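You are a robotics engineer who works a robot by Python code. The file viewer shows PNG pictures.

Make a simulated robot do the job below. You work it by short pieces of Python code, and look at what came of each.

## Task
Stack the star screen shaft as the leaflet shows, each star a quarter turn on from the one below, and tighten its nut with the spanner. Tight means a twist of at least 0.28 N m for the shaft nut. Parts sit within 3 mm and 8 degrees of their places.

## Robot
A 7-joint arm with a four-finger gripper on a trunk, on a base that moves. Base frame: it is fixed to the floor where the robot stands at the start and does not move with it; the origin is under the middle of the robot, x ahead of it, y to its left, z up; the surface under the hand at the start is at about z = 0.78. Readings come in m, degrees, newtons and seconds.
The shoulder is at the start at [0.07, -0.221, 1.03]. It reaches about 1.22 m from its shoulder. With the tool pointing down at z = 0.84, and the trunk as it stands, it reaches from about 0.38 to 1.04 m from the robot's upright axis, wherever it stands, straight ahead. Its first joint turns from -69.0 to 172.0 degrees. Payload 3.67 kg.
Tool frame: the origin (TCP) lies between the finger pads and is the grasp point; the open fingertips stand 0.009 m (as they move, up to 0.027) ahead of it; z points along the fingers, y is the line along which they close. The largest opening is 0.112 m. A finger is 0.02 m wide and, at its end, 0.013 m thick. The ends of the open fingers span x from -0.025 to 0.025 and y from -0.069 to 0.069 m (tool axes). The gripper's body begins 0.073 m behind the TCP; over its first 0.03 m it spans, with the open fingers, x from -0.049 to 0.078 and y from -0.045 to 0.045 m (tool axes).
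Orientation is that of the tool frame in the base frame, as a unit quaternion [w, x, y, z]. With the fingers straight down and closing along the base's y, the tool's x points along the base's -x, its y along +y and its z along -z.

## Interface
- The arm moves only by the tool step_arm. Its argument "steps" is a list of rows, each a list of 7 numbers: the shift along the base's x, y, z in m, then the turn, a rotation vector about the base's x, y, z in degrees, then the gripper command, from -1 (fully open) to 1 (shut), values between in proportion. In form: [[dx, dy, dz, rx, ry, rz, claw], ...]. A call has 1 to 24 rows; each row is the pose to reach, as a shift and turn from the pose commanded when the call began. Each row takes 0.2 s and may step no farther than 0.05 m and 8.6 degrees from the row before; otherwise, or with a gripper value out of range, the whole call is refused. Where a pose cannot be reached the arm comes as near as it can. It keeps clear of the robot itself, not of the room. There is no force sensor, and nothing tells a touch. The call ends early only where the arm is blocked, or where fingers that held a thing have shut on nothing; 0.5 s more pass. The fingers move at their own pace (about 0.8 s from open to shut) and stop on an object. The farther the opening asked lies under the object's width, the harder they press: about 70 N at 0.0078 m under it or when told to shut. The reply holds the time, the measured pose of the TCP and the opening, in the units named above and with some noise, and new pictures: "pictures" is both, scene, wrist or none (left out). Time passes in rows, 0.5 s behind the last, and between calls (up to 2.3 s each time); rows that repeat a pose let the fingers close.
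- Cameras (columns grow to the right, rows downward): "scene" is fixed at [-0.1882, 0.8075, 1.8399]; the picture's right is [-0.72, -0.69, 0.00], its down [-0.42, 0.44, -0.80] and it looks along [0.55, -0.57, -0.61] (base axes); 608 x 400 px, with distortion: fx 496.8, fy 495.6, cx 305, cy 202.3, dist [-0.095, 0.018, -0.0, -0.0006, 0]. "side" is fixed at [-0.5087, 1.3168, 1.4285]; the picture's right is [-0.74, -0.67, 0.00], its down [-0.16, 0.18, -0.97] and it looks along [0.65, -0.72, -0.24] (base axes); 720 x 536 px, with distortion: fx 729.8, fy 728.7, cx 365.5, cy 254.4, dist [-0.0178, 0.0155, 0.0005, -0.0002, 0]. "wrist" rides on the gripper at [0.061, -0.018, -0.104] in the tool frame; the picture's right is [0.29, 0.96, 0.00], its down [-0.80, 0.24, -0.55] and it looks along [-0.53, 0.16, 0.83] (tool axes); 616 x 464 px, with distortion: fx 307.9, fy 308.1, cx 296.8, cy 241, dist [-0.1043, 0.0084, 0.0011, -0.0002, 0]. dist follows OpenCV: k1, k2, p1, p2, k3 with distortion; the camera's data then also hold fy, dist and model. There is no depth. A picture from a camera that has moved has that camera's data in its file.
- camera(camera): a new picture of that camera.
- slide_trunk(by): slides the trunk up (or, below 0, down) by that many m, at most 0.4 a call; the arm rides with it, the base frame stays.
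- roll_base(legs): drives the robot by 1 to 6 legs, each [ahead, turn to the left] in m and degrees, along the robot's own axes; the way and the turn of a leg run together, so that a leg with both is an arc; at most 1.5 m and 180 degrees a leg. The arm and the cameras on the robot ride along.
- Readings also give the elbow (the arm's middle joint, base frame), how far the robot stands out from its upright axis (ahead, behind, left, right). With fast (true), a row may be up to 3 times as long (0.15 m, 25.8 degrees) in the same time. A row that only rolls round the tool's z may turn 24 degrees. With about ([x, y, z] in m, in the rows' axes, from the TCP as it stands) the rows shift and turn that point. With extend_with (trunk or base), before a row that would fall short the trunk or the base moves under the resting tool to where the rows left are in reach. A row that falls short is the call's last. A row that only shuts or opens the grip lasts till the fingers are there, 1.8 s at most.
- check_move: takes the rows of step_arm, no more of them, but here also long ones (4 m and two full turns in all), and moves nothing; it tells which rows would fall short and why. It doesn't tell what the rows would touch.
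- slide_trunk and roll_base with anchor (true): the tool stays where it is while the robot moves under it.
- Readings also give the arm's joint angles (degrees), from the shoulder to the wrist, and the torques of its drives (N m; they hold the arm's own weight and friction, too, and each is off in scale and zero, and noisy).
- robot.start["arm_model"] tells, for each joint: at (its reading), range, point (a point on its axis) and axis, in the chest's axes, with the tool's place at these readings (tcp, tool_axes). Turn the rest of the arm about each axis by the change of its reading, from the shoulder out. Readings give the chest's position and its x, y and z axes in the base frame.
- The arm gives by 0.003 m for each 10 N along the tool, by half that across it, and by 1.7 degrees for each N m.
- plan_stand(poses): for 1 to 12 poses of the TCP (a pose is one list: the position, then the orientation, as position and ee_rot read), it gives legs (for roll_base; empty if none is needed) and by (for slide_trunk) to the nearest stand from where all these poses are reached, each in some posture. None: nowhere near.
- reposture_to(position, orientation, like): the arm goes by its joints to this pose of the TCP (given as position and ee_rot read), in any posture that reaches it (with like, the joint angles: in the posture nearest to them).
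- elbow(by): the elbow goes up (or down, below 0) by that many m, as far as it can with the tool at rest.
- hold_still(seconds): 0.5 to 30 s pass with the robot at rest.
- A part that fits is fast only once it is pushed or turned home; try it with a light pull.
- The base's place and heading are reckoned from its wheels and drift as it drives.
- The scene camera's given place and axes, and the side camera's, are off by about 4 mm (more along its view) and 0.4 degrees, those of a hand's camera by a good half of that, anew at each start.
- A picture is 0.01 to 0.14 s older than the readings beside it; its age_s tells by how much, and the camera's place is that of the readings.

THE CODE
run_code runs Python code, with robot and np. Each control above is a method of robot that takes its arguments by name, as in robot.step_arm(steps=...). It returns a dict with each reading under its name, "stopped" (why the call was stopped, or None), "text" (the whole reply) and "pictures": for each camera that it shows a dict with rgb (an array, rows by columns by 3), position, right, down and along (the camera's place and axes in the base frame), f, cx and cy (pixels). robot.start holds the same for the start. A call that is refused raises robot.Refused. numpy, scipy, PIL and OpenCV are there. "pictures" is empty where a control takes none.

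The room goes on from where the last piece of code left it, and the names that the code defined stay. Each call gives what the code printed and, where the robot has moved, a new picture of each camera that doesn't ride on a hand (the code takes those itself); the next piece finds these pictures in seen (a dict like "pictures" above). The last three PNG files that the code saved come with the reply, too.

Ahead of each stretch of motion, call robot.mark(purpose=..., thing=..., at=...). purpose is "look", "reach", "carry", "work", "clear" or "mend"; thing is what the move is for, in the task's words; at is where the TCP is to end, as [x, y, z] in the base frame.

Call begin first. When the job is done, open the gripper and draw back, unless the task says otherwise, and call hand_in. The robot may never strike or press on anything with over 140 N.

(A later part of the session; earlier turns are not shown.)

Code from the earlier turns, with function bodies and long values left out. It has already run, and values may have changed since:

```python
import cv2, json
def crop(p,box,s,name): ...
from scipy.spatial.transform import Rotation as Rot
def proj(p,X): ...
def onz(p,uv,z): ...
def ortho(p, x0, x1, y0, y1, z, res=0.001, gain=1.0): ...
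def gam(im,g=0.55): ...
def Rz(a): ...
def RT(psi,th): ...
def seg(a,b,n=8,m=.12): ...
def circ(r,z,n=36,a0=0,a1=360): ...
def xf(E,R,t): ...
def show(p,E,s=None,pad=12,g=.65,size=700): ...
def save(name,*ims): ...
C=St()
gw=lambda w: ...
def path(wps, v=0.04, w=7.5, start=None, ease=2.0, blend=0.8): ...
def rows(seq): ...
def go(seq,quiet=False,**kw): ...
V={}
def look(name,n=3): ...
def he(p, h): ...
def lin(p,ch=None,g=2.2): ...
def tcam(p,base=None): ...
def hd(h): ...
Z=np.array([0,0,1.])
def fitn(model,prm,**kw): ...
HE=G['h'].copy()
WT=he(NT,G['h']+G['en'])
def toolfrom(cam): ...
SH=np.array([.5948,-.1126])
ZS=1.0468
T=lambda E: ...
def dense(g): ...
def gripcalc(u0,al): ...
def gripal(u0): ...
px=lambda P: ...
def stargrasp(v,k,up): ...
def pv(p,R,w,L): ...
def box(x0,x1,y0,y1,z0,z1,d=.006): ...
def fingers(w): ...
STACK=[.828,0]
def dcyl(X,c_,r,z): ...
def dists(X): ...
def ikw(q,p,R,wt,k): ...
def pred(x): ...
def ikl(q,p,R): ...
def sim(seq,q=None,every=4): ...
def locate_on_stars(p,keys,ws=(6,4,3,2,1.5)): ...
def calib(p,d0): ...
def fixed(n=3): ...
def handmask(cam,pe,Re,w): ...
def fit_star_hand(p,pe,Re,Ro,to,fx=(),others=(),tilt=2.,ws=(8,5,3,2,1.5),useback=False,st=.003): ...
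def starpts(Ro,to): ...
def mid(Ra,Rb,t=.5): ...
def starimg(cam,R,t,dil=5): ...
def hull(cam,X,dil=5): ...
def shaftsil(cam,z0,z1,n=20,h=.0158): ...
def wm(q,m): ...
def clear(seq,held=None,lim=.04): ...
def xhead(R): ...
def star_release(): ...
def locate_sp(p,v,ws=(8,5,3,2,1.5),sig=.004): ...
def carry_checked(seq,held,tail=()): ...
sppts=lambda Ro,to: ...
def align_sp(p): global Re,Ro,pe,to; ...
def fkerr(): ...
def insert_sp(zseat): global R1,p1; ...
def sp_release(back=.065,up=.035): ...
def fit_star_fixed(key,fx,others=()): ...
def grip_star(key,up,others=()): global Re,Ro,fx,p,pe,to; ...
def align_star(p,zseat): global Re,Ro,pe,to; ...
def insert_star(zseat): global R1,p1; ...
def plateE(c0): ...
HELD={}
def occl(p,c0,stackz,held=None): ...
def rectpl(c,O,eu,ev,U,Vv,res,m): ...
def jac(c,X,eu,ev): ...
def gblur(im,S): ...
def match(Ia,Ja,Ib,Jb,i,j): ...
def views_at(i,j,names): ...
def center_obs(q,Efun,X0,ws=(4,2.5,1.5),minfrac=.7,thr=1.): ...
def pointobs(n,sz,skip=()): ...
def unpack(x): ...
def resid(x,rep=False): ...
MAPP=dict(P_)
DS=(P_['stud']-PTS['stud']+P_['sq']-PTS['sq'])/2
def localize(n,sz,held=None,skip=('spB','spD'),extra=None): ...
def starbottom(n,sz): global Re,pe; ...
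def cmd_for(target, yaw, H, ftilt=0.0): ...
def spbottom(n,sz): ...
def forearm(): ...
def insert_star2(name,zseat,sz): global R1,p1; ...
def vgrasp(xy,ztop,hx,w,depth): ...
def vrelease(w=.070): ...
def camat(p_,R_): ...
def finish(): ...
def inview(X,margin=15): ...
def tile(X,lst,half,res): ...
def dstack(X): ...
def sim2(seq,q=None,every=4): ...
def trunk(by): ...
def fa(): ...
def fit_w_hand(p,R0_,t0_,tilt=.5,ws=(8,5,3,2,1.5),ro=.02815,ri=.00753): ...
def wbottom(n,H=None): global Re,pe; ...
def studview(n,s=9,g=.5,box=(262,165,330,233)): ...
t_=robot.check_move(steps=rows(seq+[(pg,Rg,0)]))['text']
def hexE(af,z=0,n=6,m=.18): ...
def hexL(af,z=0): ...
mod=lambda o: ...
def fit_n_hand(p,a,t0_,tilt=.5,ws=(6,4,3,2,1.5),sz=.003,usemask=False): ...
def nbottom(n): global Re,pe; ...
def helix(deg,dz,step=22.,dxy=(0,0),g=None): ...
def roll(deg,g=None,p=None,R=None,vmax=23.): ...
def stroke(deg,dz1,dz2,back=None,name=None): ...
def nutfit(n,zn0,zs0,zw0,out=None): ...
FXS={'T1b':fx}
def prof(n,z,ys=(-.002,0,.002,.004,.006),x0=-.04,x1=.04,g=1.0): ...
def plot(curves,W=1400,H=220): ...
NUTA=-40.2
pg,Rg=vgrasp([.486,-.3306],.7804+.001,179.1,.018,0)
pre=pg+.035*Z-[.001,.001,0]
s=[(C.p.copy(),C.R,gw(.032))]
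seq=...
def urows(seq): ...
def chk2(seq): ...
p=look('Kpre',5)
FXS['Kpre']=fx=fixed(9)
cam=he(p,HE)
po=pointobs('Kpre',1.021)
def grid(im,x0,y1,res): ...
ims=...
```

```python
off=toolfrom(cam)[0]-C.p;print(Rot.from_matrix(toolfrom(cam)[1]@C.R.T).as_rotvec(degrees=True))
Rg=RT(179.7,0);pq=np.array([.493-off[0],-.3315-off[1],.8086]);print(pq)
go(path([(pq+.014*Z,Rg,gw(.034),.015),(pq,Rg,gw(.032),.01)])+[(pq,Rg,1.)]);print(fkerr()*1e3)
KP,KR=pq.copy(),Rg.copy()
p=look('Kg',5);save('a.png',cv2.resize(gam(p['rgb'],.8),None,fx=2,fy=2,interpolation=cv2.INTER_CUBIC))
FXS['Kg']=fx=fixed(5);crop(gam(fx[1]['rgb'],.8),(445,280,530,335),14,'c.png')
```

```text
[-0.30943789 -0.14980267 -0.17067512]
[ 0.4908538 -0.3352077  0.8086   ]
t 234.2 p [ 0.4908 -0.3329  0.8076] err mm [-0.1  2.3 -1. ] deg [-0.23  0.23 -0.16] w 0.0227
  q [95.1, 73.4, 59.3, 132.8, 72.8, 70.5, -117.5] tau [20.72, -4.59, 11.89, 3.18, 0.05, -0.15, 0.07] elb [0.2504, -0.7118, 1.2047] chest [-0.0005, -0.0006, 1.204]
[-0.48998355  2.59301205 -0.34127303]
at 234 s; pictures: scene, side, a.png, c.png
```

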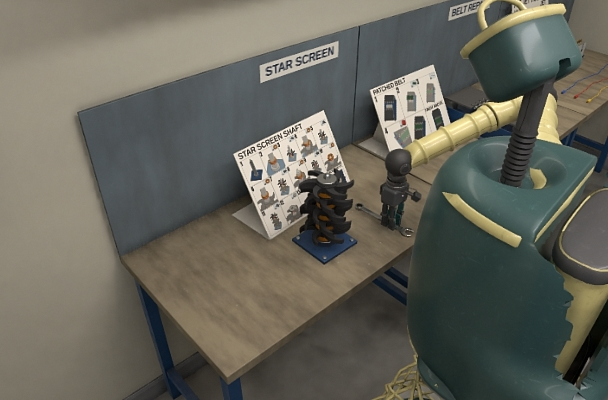

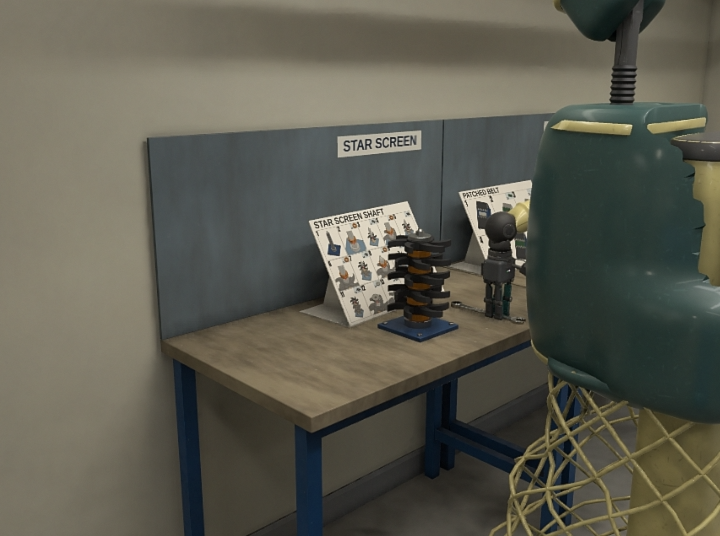

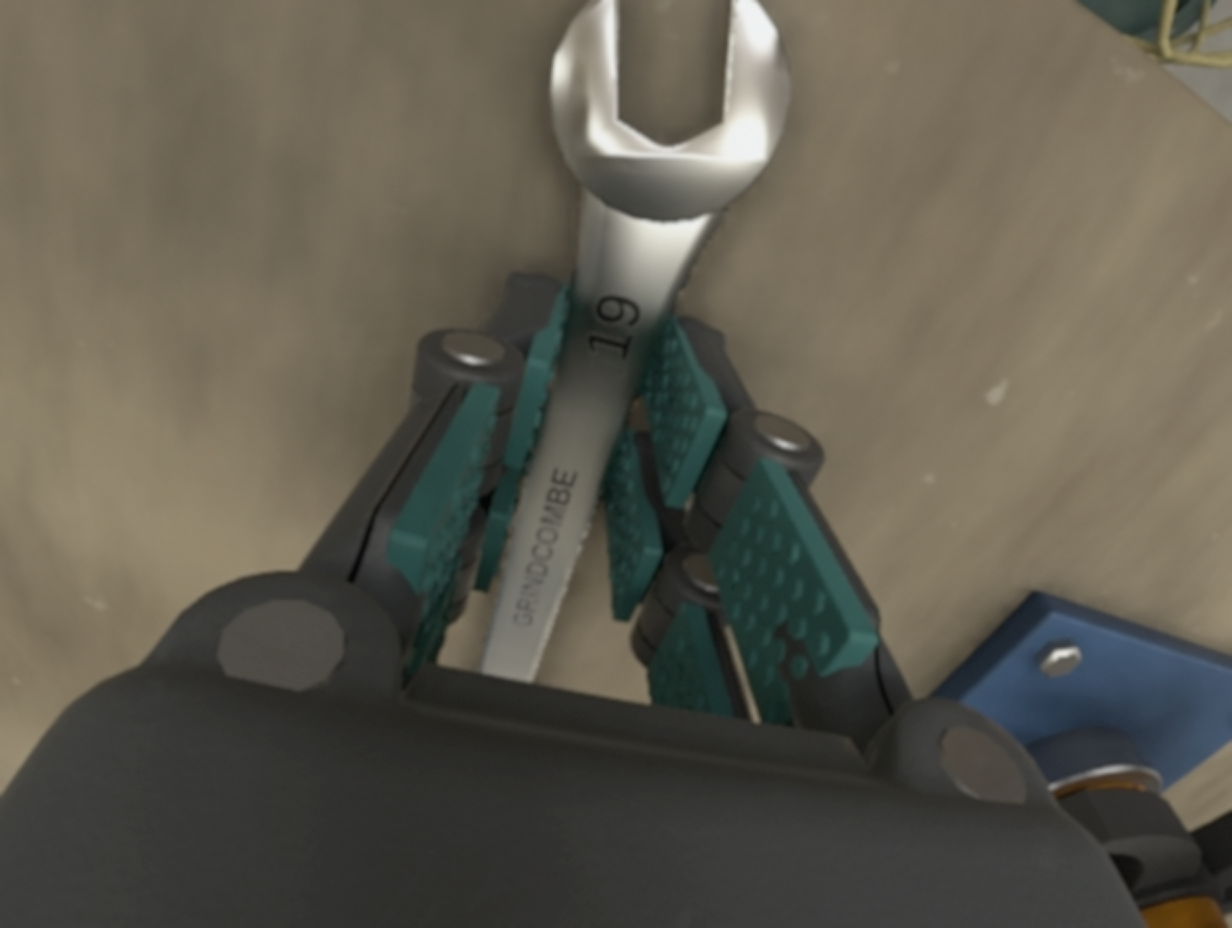

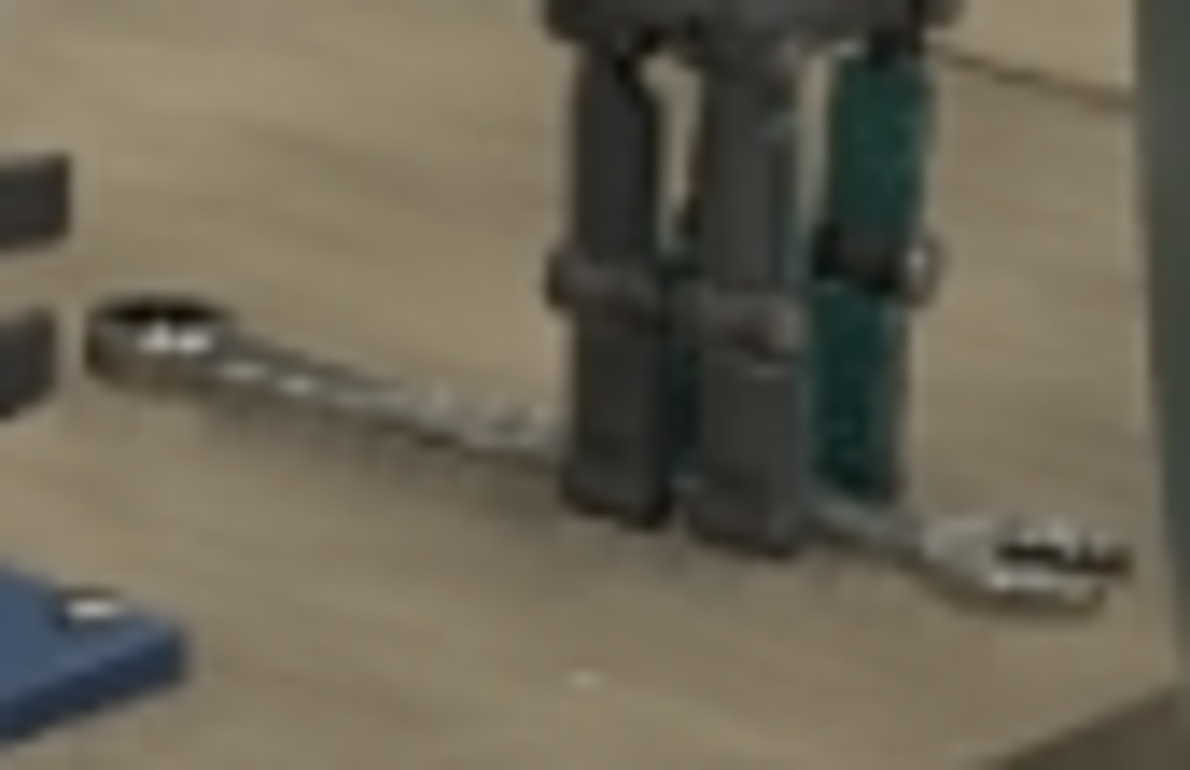

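```python
def tortho(p,z,x0=.035,x1=.09,y0=-.03,y1=.03,res=.00008,g=.8):
    # tool-frame plan view: up = tool +x, right = tool +y
    q=tcam(p);xs=np.arange(x1,x0,-res);ys=np.arange(y0,y1,res);X,Y=np.meshgrid(xs,ys,indexing='ij')
    uv=proj(q,np.stack([X,Y,np.full_like(X,z)],-1)).astype(np.float32)
    return gam(np.clip(cv2.remap(p['f32'],uv[...,0],uv[...,1],cv2.INTER_CUBIC),0,255).astype(np.uint8),g)
def jawE(w,x1=.009):
    h_=w/2;c=h_*np.tan(np.pi/6)
    return np.vstack([seg([-c,-h_,0],[x1,-h_,0],14,.1),seg([-c,h_,0],[x1,h_,0],14,.1),seg([-c,-h_,0],[-2*c,0,0],8,.2),seg([-c,h_,0],[-2*c,0,0],8,.2)])
def fit_jaw(p,c,a,z,w=.0198,sw=.001,ws=(6,4,3,2,1.5),g=2.0,x1=.009):
    q=tcam(lin(p,None,g));q['mask']=None
    mod=lambda o:[(q,xf(jawE(o['w'],x1),Rz(o['a']),np.r_[o['c'],z]))]
    o=fitn(mod,dict(c=(c,.003),a=(a,4),w=(w,sw)),ws=ws,thr=2.)
    return o,show(q,mod(o)[0][1],pad=30)
ZJ=.019
c0=onz(tcam(p),np.array([336.,45.]),ZJ);print(c0)
oj,im=fit_jaw(p,c0[:2],-15,ZJ);c1=onz(tcam(V['Kpre']),np.array([318.,56.]),ZJ+.0346);o1,im1=fit_jaw(V['Kpre'],c1[:2],-15,ZJ+.0346)
save('a.png',im,im1);save('b.png',tortho(p,ZJ,g=.5),tortho(V['Kpre'],ZJ+.0346,.029,.084,g=.5))
```

```text
[ 0.06534031 -0.00371487  0.019     ]
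c=[ 0.06604 -0.00423] a=-17.76004 w=0.0194
  pts ['44/44:0.21']
c=[ 0.06045 -0.00695] a=-18.09111 w=0.01923
  pts ['44/44:0.23']
at 234 s; pictures: a.png, b.png
```

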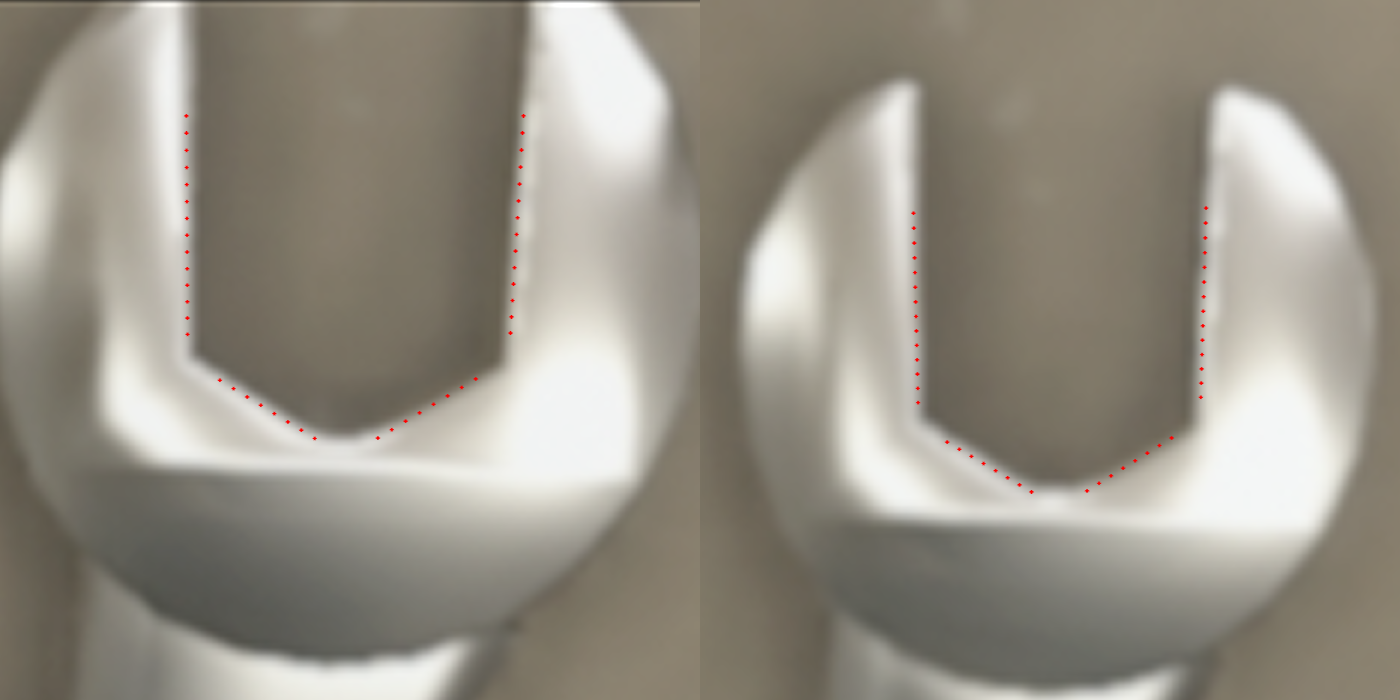

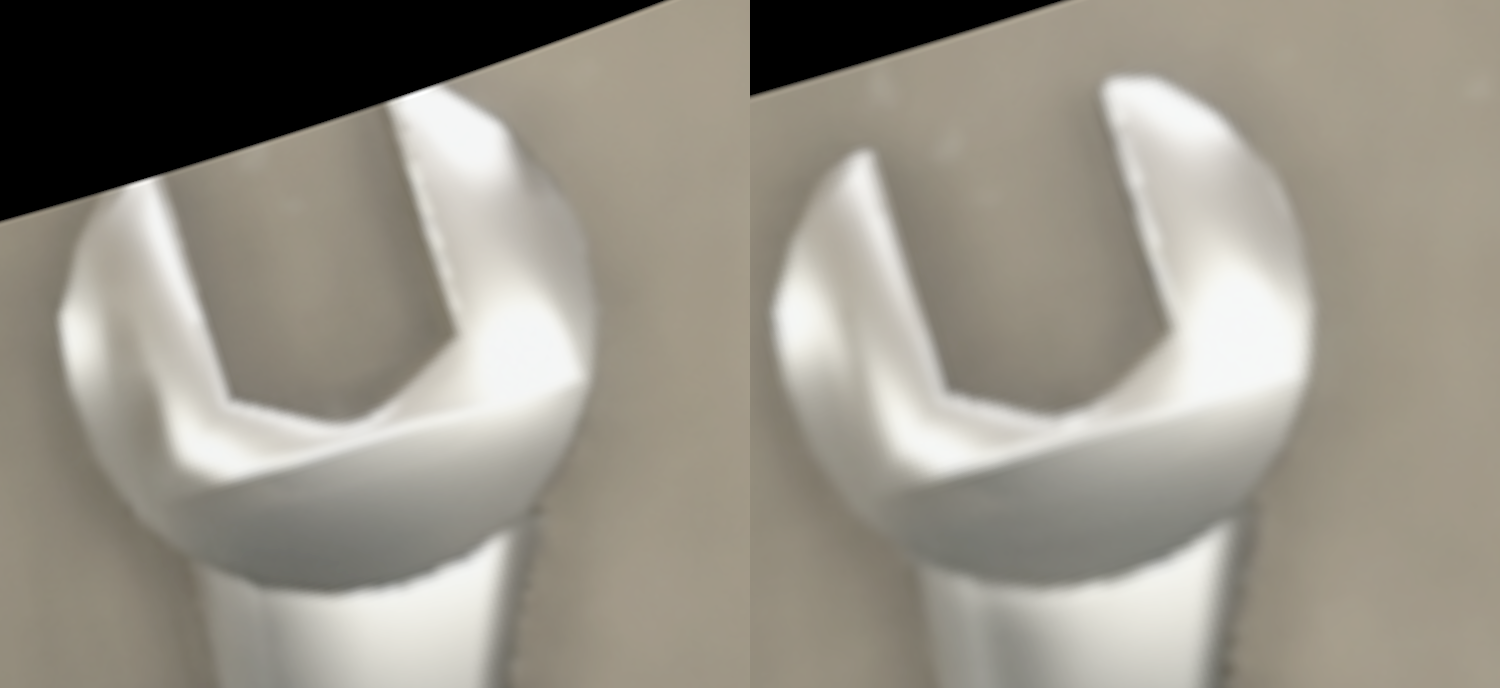

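```python
JC,JA=oj['c'].copy(),oj['a'];BO=.0025
piv=lambda:np.r_[JC,0]+BO*hd(JA)
NC=np.array([.5935,-.1145])
Rp=RT(NUTA+240+JA,0);pp=np.r_[NC,1.0715]-Rp@piv();print(pp,xhead(Rp))
kpts=np.vstack([box(-.152,.045,-.012,.012,.016,.028,.005),box(.04,.084,-.026,.018,.018,.027,.005)])
seq=path([(C.p+.05*Z,None,None,.025),([.535,-.305,1.0],mid(C.R,Rp,.5),None),([.59,-.24,1.09],Rp,None),(pp+.022*Z+[-.008,-.02,0],Rp,None,.03),(pp+.012*Z,Rp,None,.015),(pp,Rp,None,.008)])
carry_checked(seq,kpts);sim2(seq)
print([{k:round(float(v),3) for k,v in dists(kpts@R_.T+p_).items() if v<.05 and k!='table'} for p_,R_,g_ in seq])
def arc(deg,step=6.,dz=0,p=None,R=None,c=None):
    p=C.p if p is None else p;R=C.R if R is None else R;c=p+R@piv() if c is None else c;n=int(np.ceil(abs(deg)/step))
    return [(c+Rz(deg*(i+1)/n)@(p-c)+dz*(i+1)/n*Z,Rz(deg*(i+1)/n)@R,1.) for i in range(n)]
sw=arc(-270,8,0,pp,Rp);sim2(seq+sw,every=8);chk2(seq+sw)
robot.mark(purpose='carry',thing='spanner',at=[float(a) for a in pp-.011*Z])
go(seq[:4]);p=look('Klift',3);o2,im=fit_jaw(p,JC,JA,ZJ);save('a.png',gam(p['rgb'],.8))
fx=fixed(5);crop(gam(fx[1]['rgb'],.8),(440,250,530,320),12,'c.png')
```

```text
[ 0.66170024 -0.1070712   1.0715    ] -177.9600423000684
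18 {('fing', 'table'): (0.0047, 0), ('held', 'table'): (0.0032, 0), ('fing', 'shaft'): (0.0286, 13), ('held', 'shaft'): (0.0, 17), ('held', 'stack'): (0.0235, 17), ('fing', 'stack'): (0.025, 17)}
every row is in reach
3 [ 0.505 -0.326  0.903] [ 103.   75.   64.  135.   83.   78. -120.] elb [ 0.24 -0.71  1.23] sw 81 d_stack 0.165
7 [ 0.559 -0.276  1.04 ] [ 112.   66.   72.  129.   98.   86. -120.] elb [ 0.3  -0.68  1.29] sw 84 d_stack 0.199
11 [ 0.623 -0.181  1.092] [ 113.   52.   76.  120.  104.   86. -116.] elb [ 0.4  -0.61  1.34] sw 80 d_stack 0.277
15 [ 0.661 -0.108  1.081] [ 111.   42.   76.  114.  104.   84. -113.] elb [ 0.46 -0.54  1.34] sw 78 d_stack 0.264
17 [ 0.662 -0.107  1.072] [ 110.   42.   76.  114.  103.   83. -113.] elb [ 0.46 -0.54  1.34] sw 78 d_stack 0.255
[{}, {}, {}, {}, {}, {}, {}, {}, {}, {'stack': 0.047}, {'stack': 0.043}, {'stack': 0.044}, {'shaft': 0.028, 'stack': 0.045}, {'shaft': 0.018, 'stack': 0.044}, {'shaft': 0.014, 'stack': 0.04}, {'shaft': 0.007, 'stack': 0.033}, {'shaft': 0.0, 'stack': 0.026}, {'shaft': 0.0, 'stack': 0.024}]
7 [ 0.559 -0.276  1.04 ] [ 112.   66.   72.  129.   98.   86. -120.] elb [ 0.3  -0.68  1.29] sw 84 d_stack 0.165
15 [ 0.661 -0.108  1.081] [ 111.   42.   76.  114.  104.   84. -113.] elb [ 0.46 -0.54  1.34] sw 78 d_stack 0.264
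23 [ 0.645 -0.16   1.072] [114.  48.  72. 117. 104.  82. -68.] elb [ 0.42 -0.58  1.35] sw 77 d_stack 0.255
31 [ 0.576 -0.181  1.072] [119.  53.  67. 127. 105.  80.  -1.] elb [ 0.38 -0.61  1.36] sw 75 d_stack 0.256
39 [ 0.526 -0.128  1.072] [124.  47.  64. 132. 107.  75.  71.] elb [ 0.4  -0.58  1.41] sw 70 d_stack 0.256
47 [ 0.551 -0.06   1.072] [127.  35.  60. 127. 111.  68. 135.] elb [ 0.43 -0.5   1.46] sw 61 d_stack 0.255
51 [ 0.586 -0.046  1.072] [129.  31.  56. 122. 114.  65. 163.] elb [ 0.44 -0.47  1.48] sw 57 d_stack 0.255
every row is in reach
t 235.5 p [ 0.5028 -0.3234  0.9045] err mm [-1.8  2.4  2. ] deg [ 0.11  0.11 -0.06] w 0.0227
  q [103.9, 74.3, 64.0, 135.1, 83.7, 78.5, -119.4] tau [18.91, -6.61, 14.11, 0.06, -0.16, -0.44, 0.0] elb [0.2402, -0.7136, 1.2264] chest [0.0003, -0.0004, 1.2005]
c=[ 0.06608 -0.00421] a=-18.00851 w=0.01945
  pts ['44/44:0.22']
at 235 s; pictures: scene, side, a.png, c.png
```

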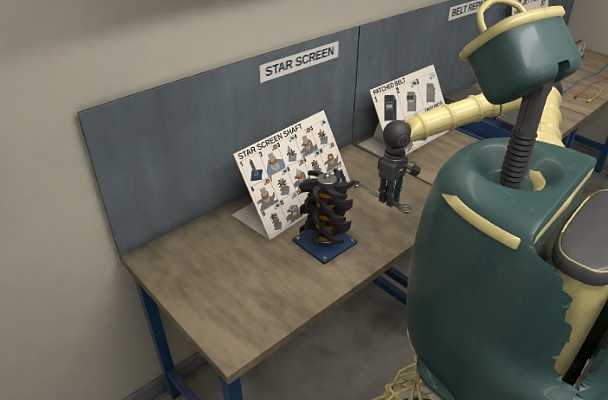

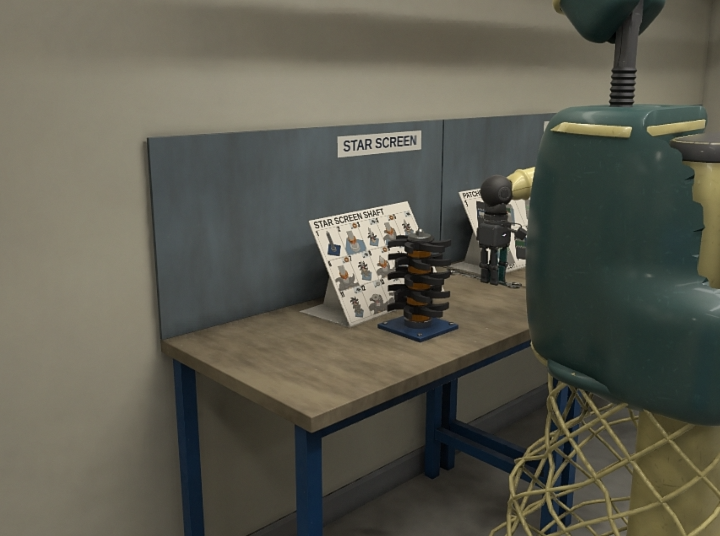

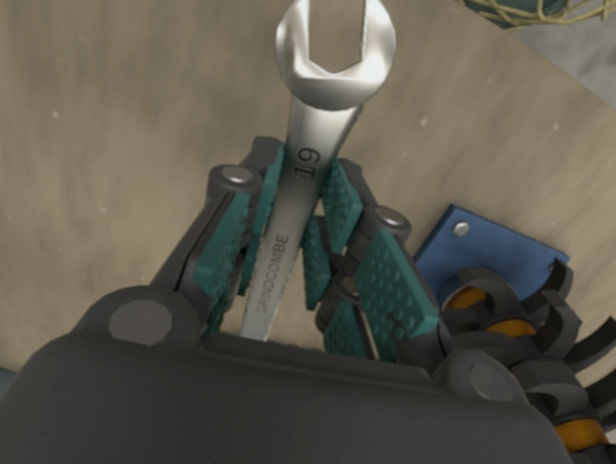

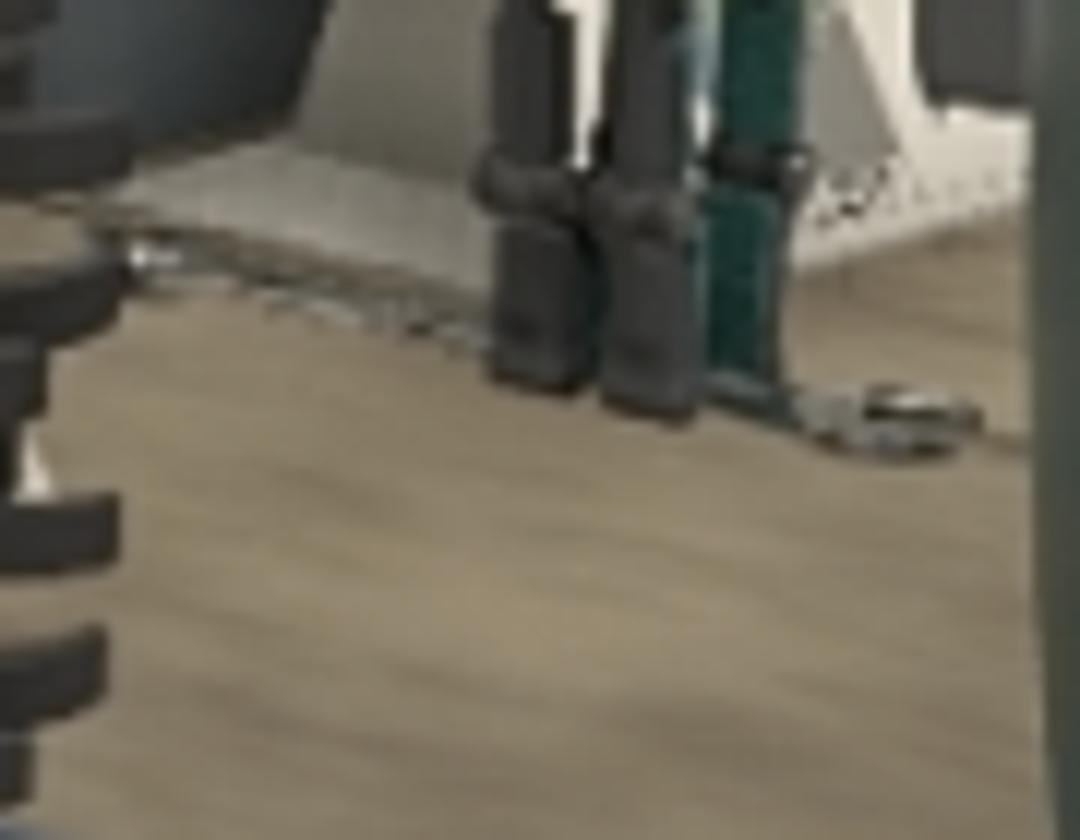

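```python
go(seq[4:]);p=look('Kal',5);print(fkerr()*1e3)
save('a.png',gam(p['rgb'],.8));save('b.png',tortho(p,ZJ,g=.7),tortho(p,.030,g=.7))
FXS['Kal']=fx=fixed(7);crop(gam(fx[1]['rgb'],.7),(365,205,445,255),14,'c.png')
```

```text
t 238.7 p [ 0.6623 -0.1046  1.0708] err mm [ 0.6  2.5 -0.7] deg [ 0.11  0.12 -0.09] w 0.0227
  q [111.1, 41.3, 74.8, 113.5, 104.2, 83.0, -112.8] tau [36.35, -4.23, 17.35, -4.8, 0.06, -0.17, 0.2] elb [0.4625, -0.5396, 1.341] chest [0.0004, -0.0, 1.201]
[ 0.35899302  3.12935918 -1.41769762]
at 239 s; pictures: scene, side, a.png, b.png, c.png
```

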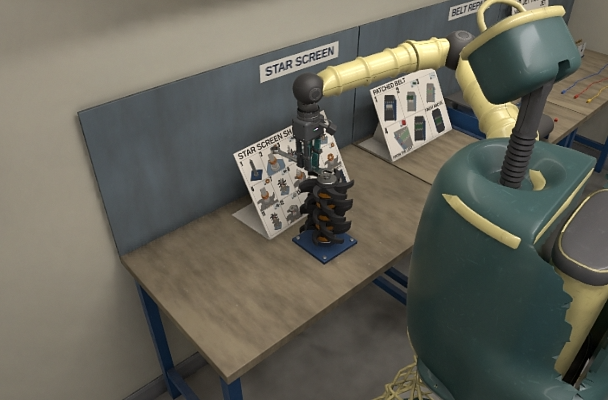

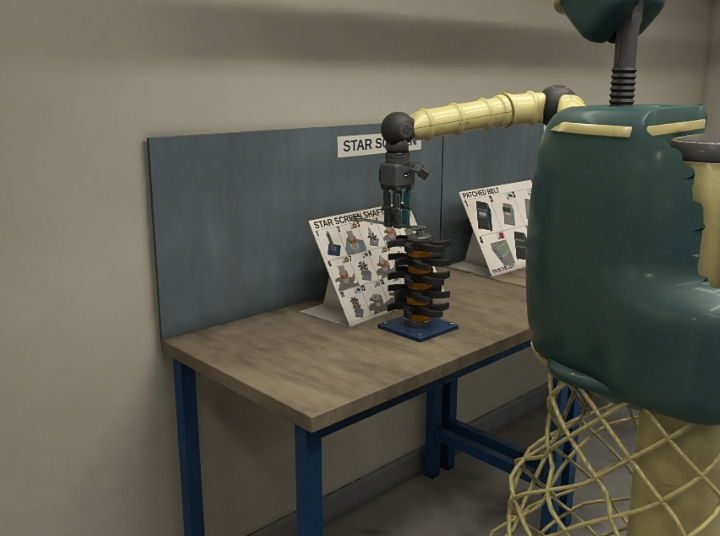

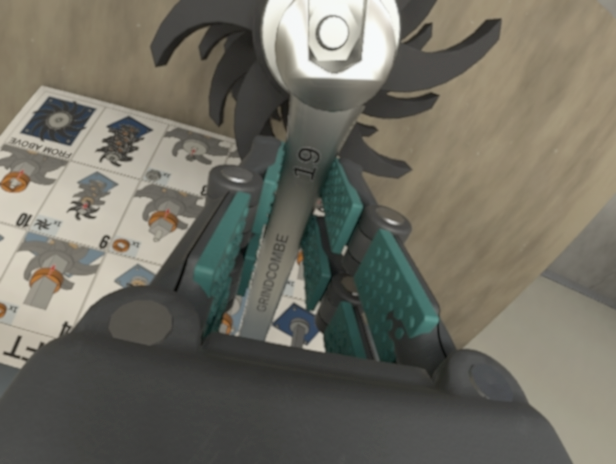

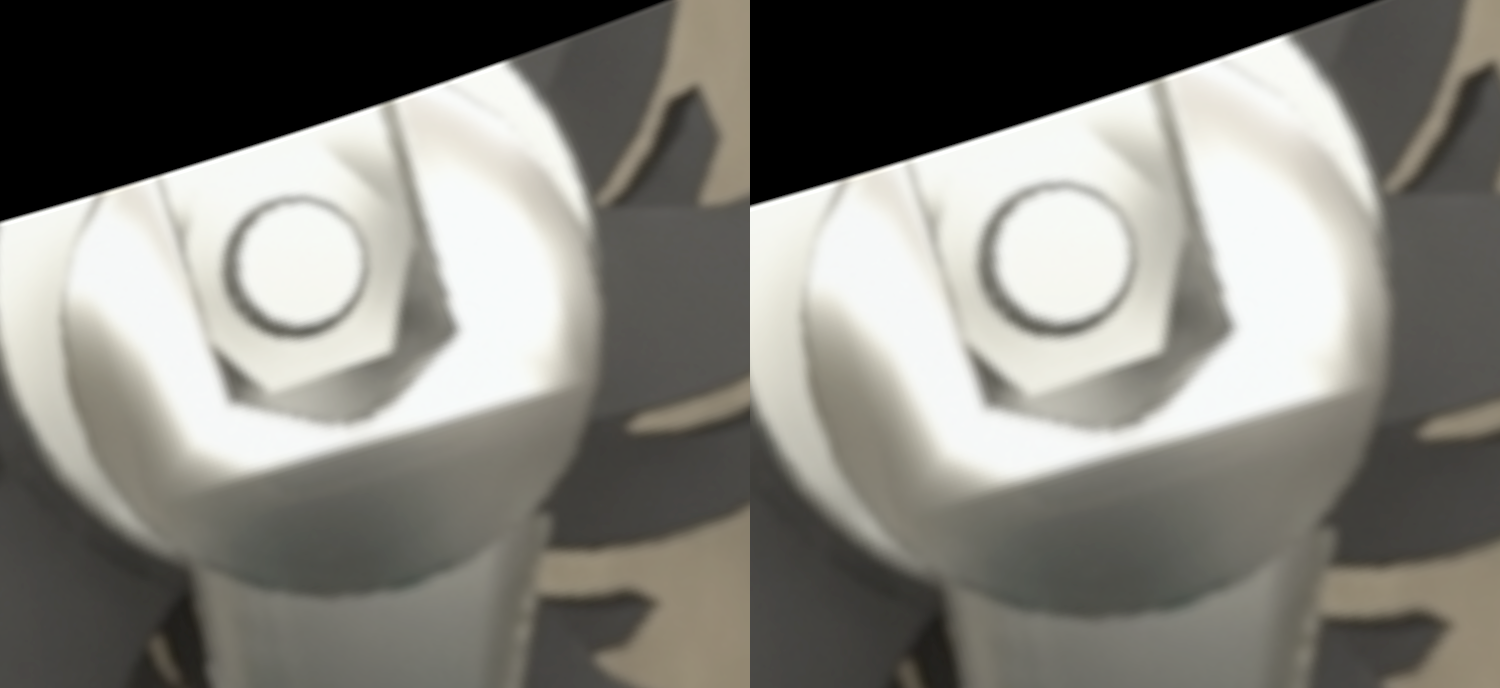

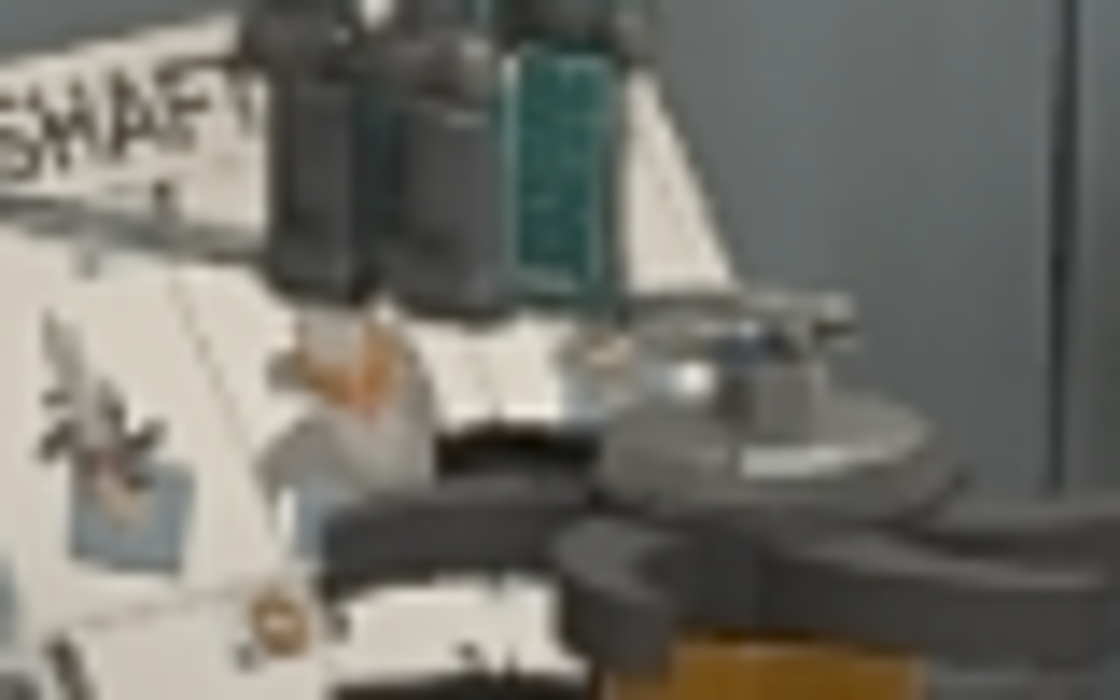

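```python
JC=(oj['c']+o2['c'])/2;JA=(oj['a']+o2['a'])/2
def nut_in_jaw(n,a0,zn=None,c0=None,sides=(2,3,4)):
    # a0: tool-frame direction of a corner; side k runs from corner k to k+1
    p=V[n]
    if zn is None:
        ex=hull(WT|{'rgb':p['rgb']},box(-.1,.045,-.013,.013,.016,.028,.005),7)|hull(WT|{'rgb':p['rgb']},box(.04,.084,-.028,.02,.018,.027,.005),7)
        pe,Re=toolfrom(localize(n,1.021,extra=ex));t_=Re.T@(np.r_[SH,ZS-.0071]-pe);zn=t_[2]
        print('by leaflet nut top in tool',(t_*1e3).round(2),'hx %.2f'%xhead(Re),'tilt',np.degrees(Re[:2,2]).round(2),'tool-cmd',((pe-p['cp'])*1e3).round(2))
    q=tcam(lin(p,None,2.2));q['mask']=None;c0=piv()[:2] if c0 is None else c0
    m1=lambda o:[(q,xf(circ(o['rs'],0,36),np.eye(3),np.r_[o['c'],zn-.0065]))]
    best=None
    for dx in np.arange(-.003,.0031,.0004):
        for dy in np.arange(-.003,.0031,.0004):
            f=lambda r_:cv2.remap(p['f32'],*[a[None].astype(np.float32) for a in proj(q,circ(r_,0,36)[:,:3]+np.r_[c0+[dx,dy],zn-.0065]).T],cv2.INTER_LINEAR).mean()
            s_=abs(f(.0043)-f(.0056))
            if best is None or s_>best[0]: best=(s_,c0+[dx,dy])
    os_=fitn(m1,dict(c=(best[1],.001),rs=(.005,.0002)),ws=(1.5,1.2),thr=1.,quiet=True)
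    H=hexE(.019,0,8,.22).reshape(6,8,6)[list(sides)].reshape(-1,6)
    m2=lambda o:[(q,xf(H,Rz(o['a']),np.r_[o['c'],zn]))]
    oh=fitn(m2,dict(c=(os_['c'],.0004),a=(a0,5)),ws=(3,2,1.5),thr=1.,quiet=True)
    e=lambda c:(Rz(-JA)@np.r_[c-JC,0]*1e3)[:2].round(2)
    print('stud in jaw (along, across)',e(os_['c']),'rs %.2f'%(os_['rs']*1e3),'hex',e(oh['c']),'angle to jaw %.2f'%(oh['a']-JA))
    return os_['c'],oh['c'],oh['a'],show(q,np.vstack([m1(os_)[0][1],m2(oh)[0][1],xf(jawE(.01942),Rz(JA),np.r_[JC,ZJ])]),pad=14,g=1.5)
cs,ch,an,im=nut_in_jaw('Kal',JA+30,sides=(1,2,3))
cn_=C.p+C.R@np.r_[(cs+ch)/2,0];print('nut in command frame',cn_)
dA=-(an-JA);Rq=Rz(dA)@C.R;pq=cn_-Rq@piv()
seq=[(cn_-Rz(dA*t)@C.R@(piv()*t+np.r_[(cs+ch)/2,0]*(1-t)),Rz(dA*t)@C.R,1.) for t in (.2,.47,.74,.93,1)]
assert -33<dA<-27
go(seq);p=look('Kal2',5);cs,ch,an,im2=nut_in_jaw('Kal2',JA,sides=(2,3));save('a.png',im,im2)
fx=fixed(7);crop(gam(fx[1]['rgb'],.7),(375,205,455,255),14,'c.png')
```

```text
leaf 75 0.068 [] [] e [ 1.1  0.2  0.7  0.7 -1.9  1. ] sd mm [0.16 0.12 0.16]
by leaflet nut top in tool [68.8  -6.04 29.82] hx -178.22 tilt [-0.04  0.14] tool-cmd [ 1.7   2.57 -2.01]
  pts ['36/36:0.07']
  pts ['24/24:0.08']
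stud in jaw (along, across) [ 3.41 -0.4 ] rs 4.92 hex [ 3.37 -0.37] angle to jaw 28.86
nut in command frame [ 0.59277585 -0.11515952  1.0715    ]
t 240.1 p [ 0.6572 -0.1379  1.0718] err mm [1.1 3.7 0.3] deg [ 0.14  0.08 -0.37] w 0.0227
  q [113.3, 44.7, 72.4, 115.0, 104.7, 82.5, -86.2] tau [35.32, -5.02, 16.8, -4.87, 0.24, -0.09, -0.04] elb [0.4379, -0.5618, 1.3473] chest [0.0004, -0.0, 1.2001]
leaf 11 0.08 [] [] e [ 0.6  0.2  1.3  1.1 -0.4  0.1] sd mm [0.23 0.35 0.28]
by leaflet nut top in tool [68.69 -6.44 30.86] hx 152.75 tilt [0.01 0.24] tool-cmd [ 2.7   3.13 -1.03]
  pts ['36/36:0.05']
  pts ['16/16:0.03']
stud in jaw (along, across) [ 3.1  -0.95] rs 4.92 hex [ 3.07 -0.94] angle to jaw -0.94
at 240 s; pictures: scene, side, a.png, c.png
```

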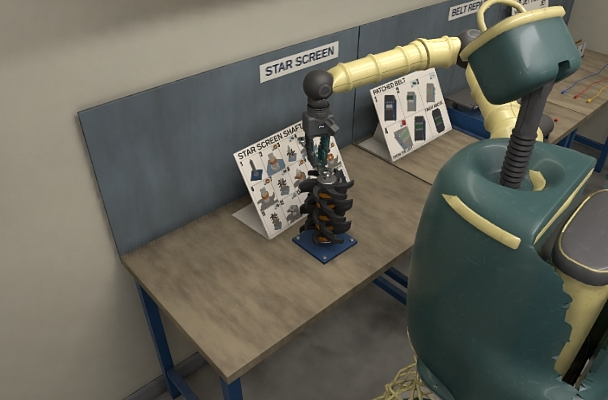

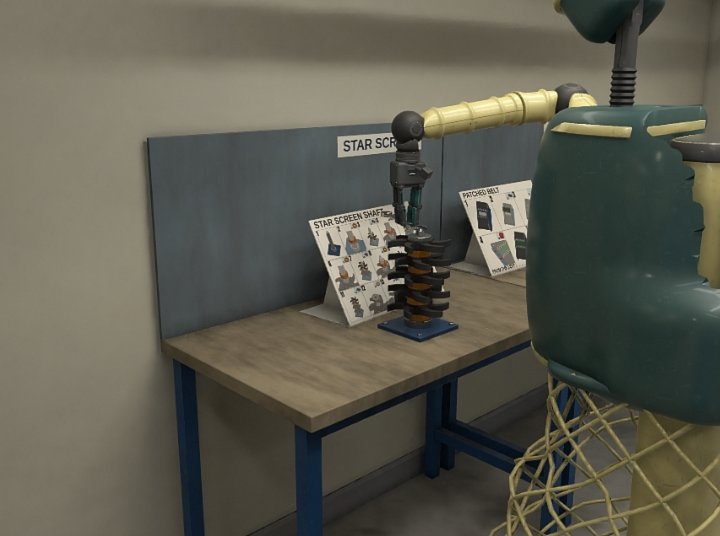

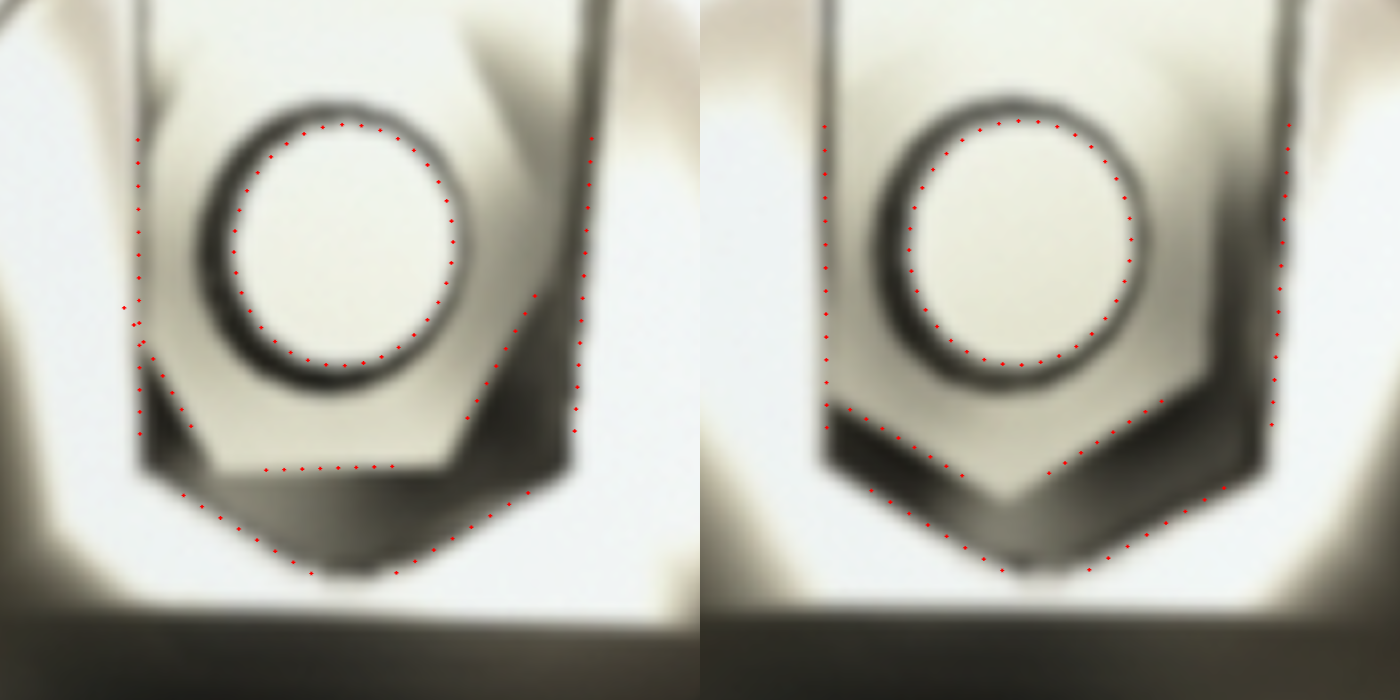

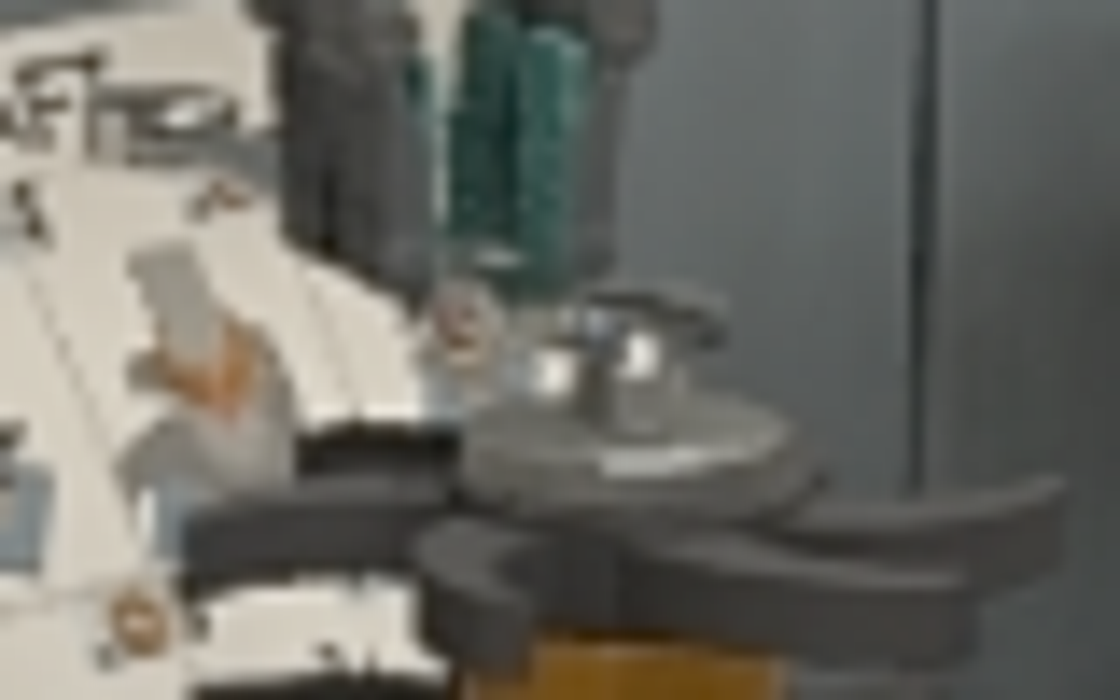

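```python
def jaw_cmd(c,an,fa=.7,ft=1.):
    cn_=C.p+C.R@np.r_[c,0];Rq=Rz(-(an-JA)*fa)@C.R;c_now=C.p+C.R@piv()
    return c_now+(cn_-c_now)*ft-Rq@piv(),Rq
pq,Rq=jaw_cmd((cs+ch)/2,an,ft=.8)
go([(pq-.0015*Z,Rq,1.),(pq-.003*Z,Rq,1.)]);p=look('Kal3',5);cs,ch,an,im=nut_in_jaw('Kal3',JA,sides=(1,2,3));save('a.png',im)
```

```text
t 241.0 p [ 0.6575 -0.1379  1.0685] err mm [ 1.7  3.6 -0. ] deg [ 0.28  0.17 -0.33] w 0.0227
  q [113.1, 44.7, 72.3, 115.0, 104.5, 82.3, -86.7] tau [35.4, -6.18, 15.87, -6.01, 0.02, -0.24, -0.01] elb [0.4353, -0.5609, 1.3453] chest [0.0004, -0.0002, 1.2001]
leaf 11 0.044 [] [] e [ 0.7  0.1 -0.1  0.5 -0.3  0.1] sd mm [0.42 0.39 0.49]
by leaflet nut top in tool [67.33 -6.66 29.  ] hx 153.36 tilt [-0.1   0.28] tool-cmd [ 2.2   4.56 -0.03]
  pts ['36/36:0.08']
  pts ['24/24:0.07']
stud in jaw (along, across) [ 2.48 -1.33] rs 4.96 hex [ 2.35 -1.24] angle to jaw 0.08
at 241 s; pictures: scene, side, a.png
```

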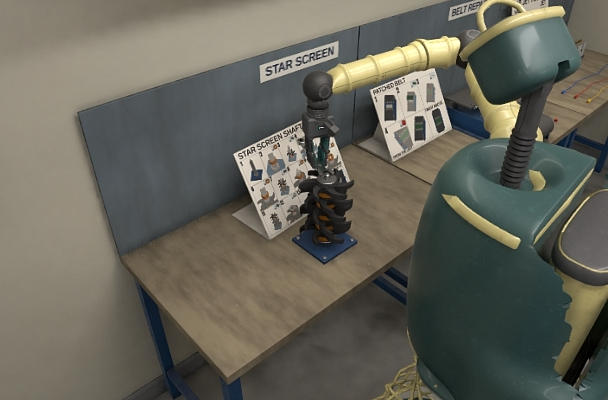

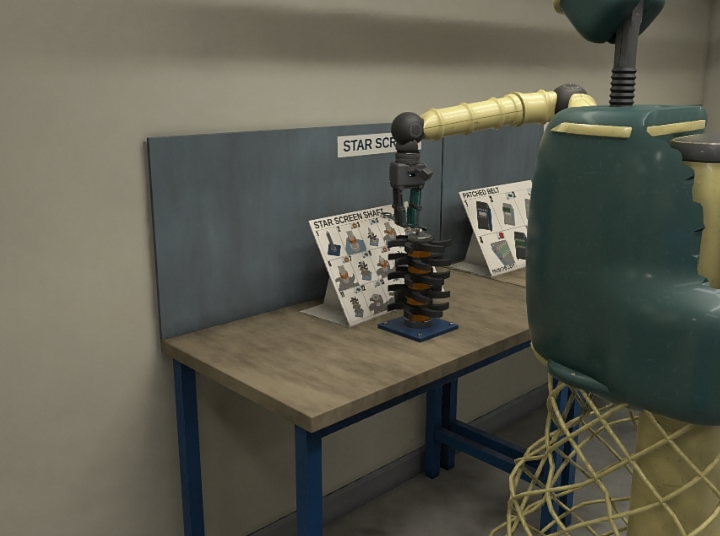

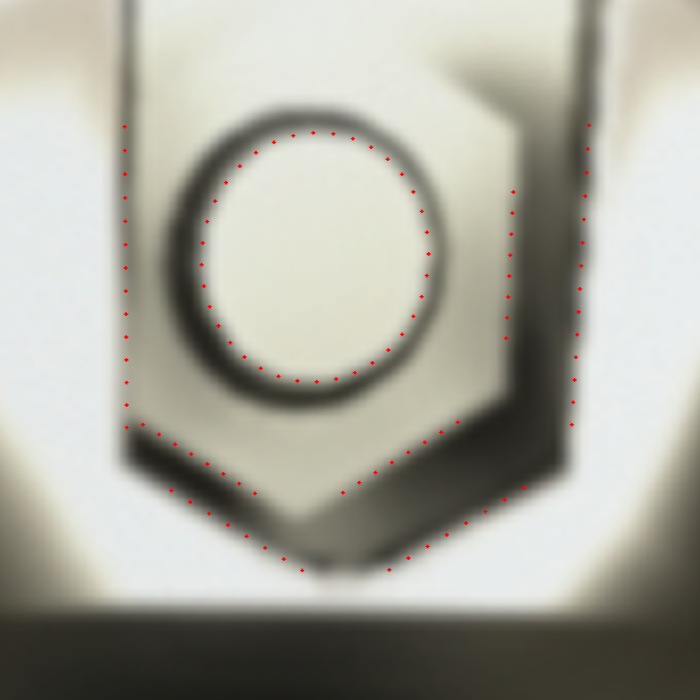

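```python
pq,Rq=jaw_cmd((cs+ch)/2,an,fa=0,ft=1.1)
go([(pq-.0003*Z,Rq,1.)]);p=look('Kal4',5);ZN=.0277;cs,ch,an,im=nut_in_jaw('Kal4',JA,ZN,sides=(1,2,3));save('a.png',im)
```

```text
t 242.0 p [ 0.6571 -0.1396  1.0692] err mm [1.4 3.3 1. ] deg [ 0.28  0.17 -0.33] w 0.0227
  q [113.2, 44.8, 72.3, 115.1, 104.5, 82.3, -86.8] tau [34.96, -7.49, 15.44, -5.11, 0.28, -0.41, 0.01] elb [0.4377, -0.5642, 1.3473] chest [0.0005, -0.0002, 1.2001]
  pts ['36/36:0.07']
  pts ['24/24:0.05']
stud in jaw (along, across) [2.7  0.49] rs 4.93 hex [2.66 0.5 ] angle to jaw -0.63
at 242 s; pictures: scene, side, a.png
```

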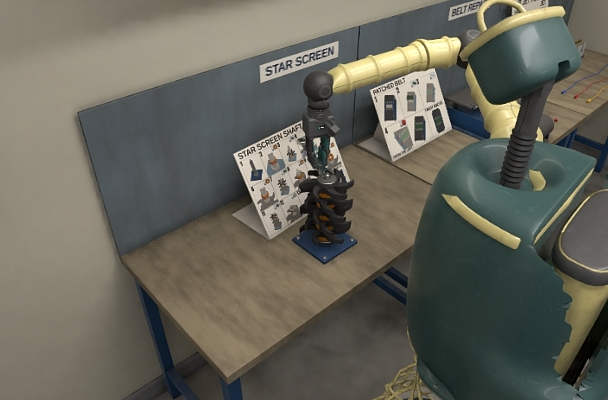

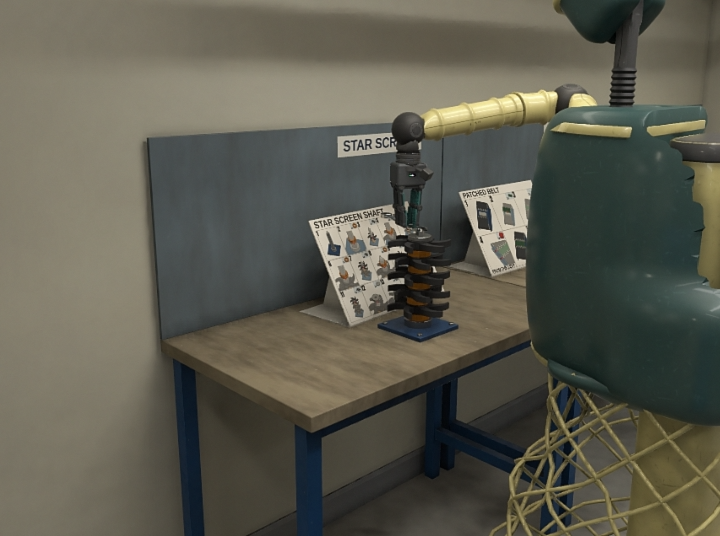

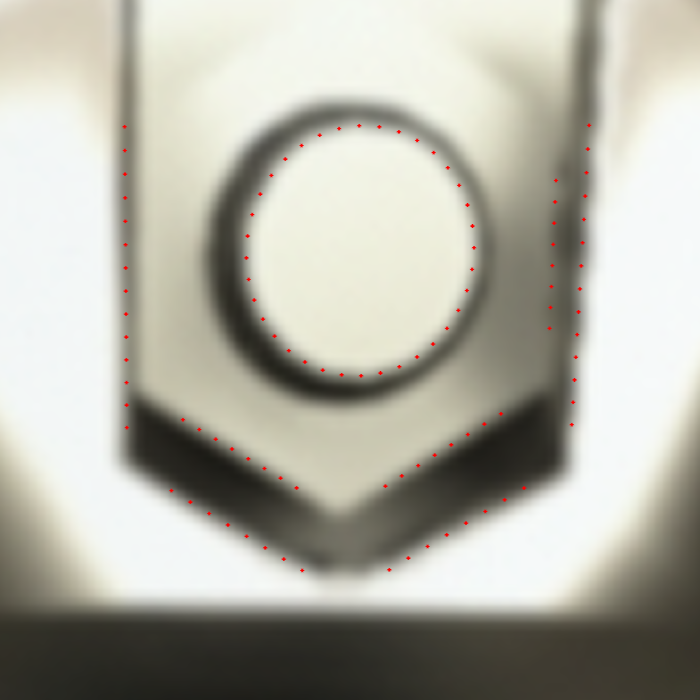

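```python
acr=C.R@hd(JA+90);pq=C.p+.0003*acr;Rq=C.R
go([(pq-.002*Z,Rq,1.),(pq-.004*Z,Rq,1.)]);p=look('Kin',5);print(fkerr()*1e3);cs,ch,an,im=nut_in_jaw('Kin',JA,sides=(2,3));save('a.png',im)
fx=fixed(7);crop(gam(fx[1]['rgb'],.7),(375,205,455,255),14,'c.png')
```

```text
t 242.8 p [ 0.6573 -0.1387  1.0642] err mm [ 1.5  3.9 -0. ] deg [ 0.19  0.31 -0.33] w 0.0227
  q [112.9, 44.7, 72.1, 115.1, 104.3, 82.1, -86.7] tau [35.13, -5.62, 16.29, -4.86, 0.22, -0.23, 0.02] elb [0.4385, -0.5635, 1.3441] chest [0.0005, -0.0001, 1.2001]
[0.91765995 4.95124417 0.21341091]
leaf 13 0.06 [] [] e [ 0.5  0.2 -0.7  1.  -0.5 -0.1] sd mm [0.43 0.37 0.5 ]
by leaflet nut top in tool [66.9  -6.3  25.51] hx 153.35 tilt [-0.19  0.27] tool-cmd [1.75 5.55 0.68]
  pts ['36/36:0.07']
  pts ['16/16:0.07']
stud in jaw (along, across) [ 2.13 -0.63] rs 4.97 hex [ 1.99 -0.6 ] angle to jaw -0.20
at 243 s; pictures: scene, side, a.png, c.png
```

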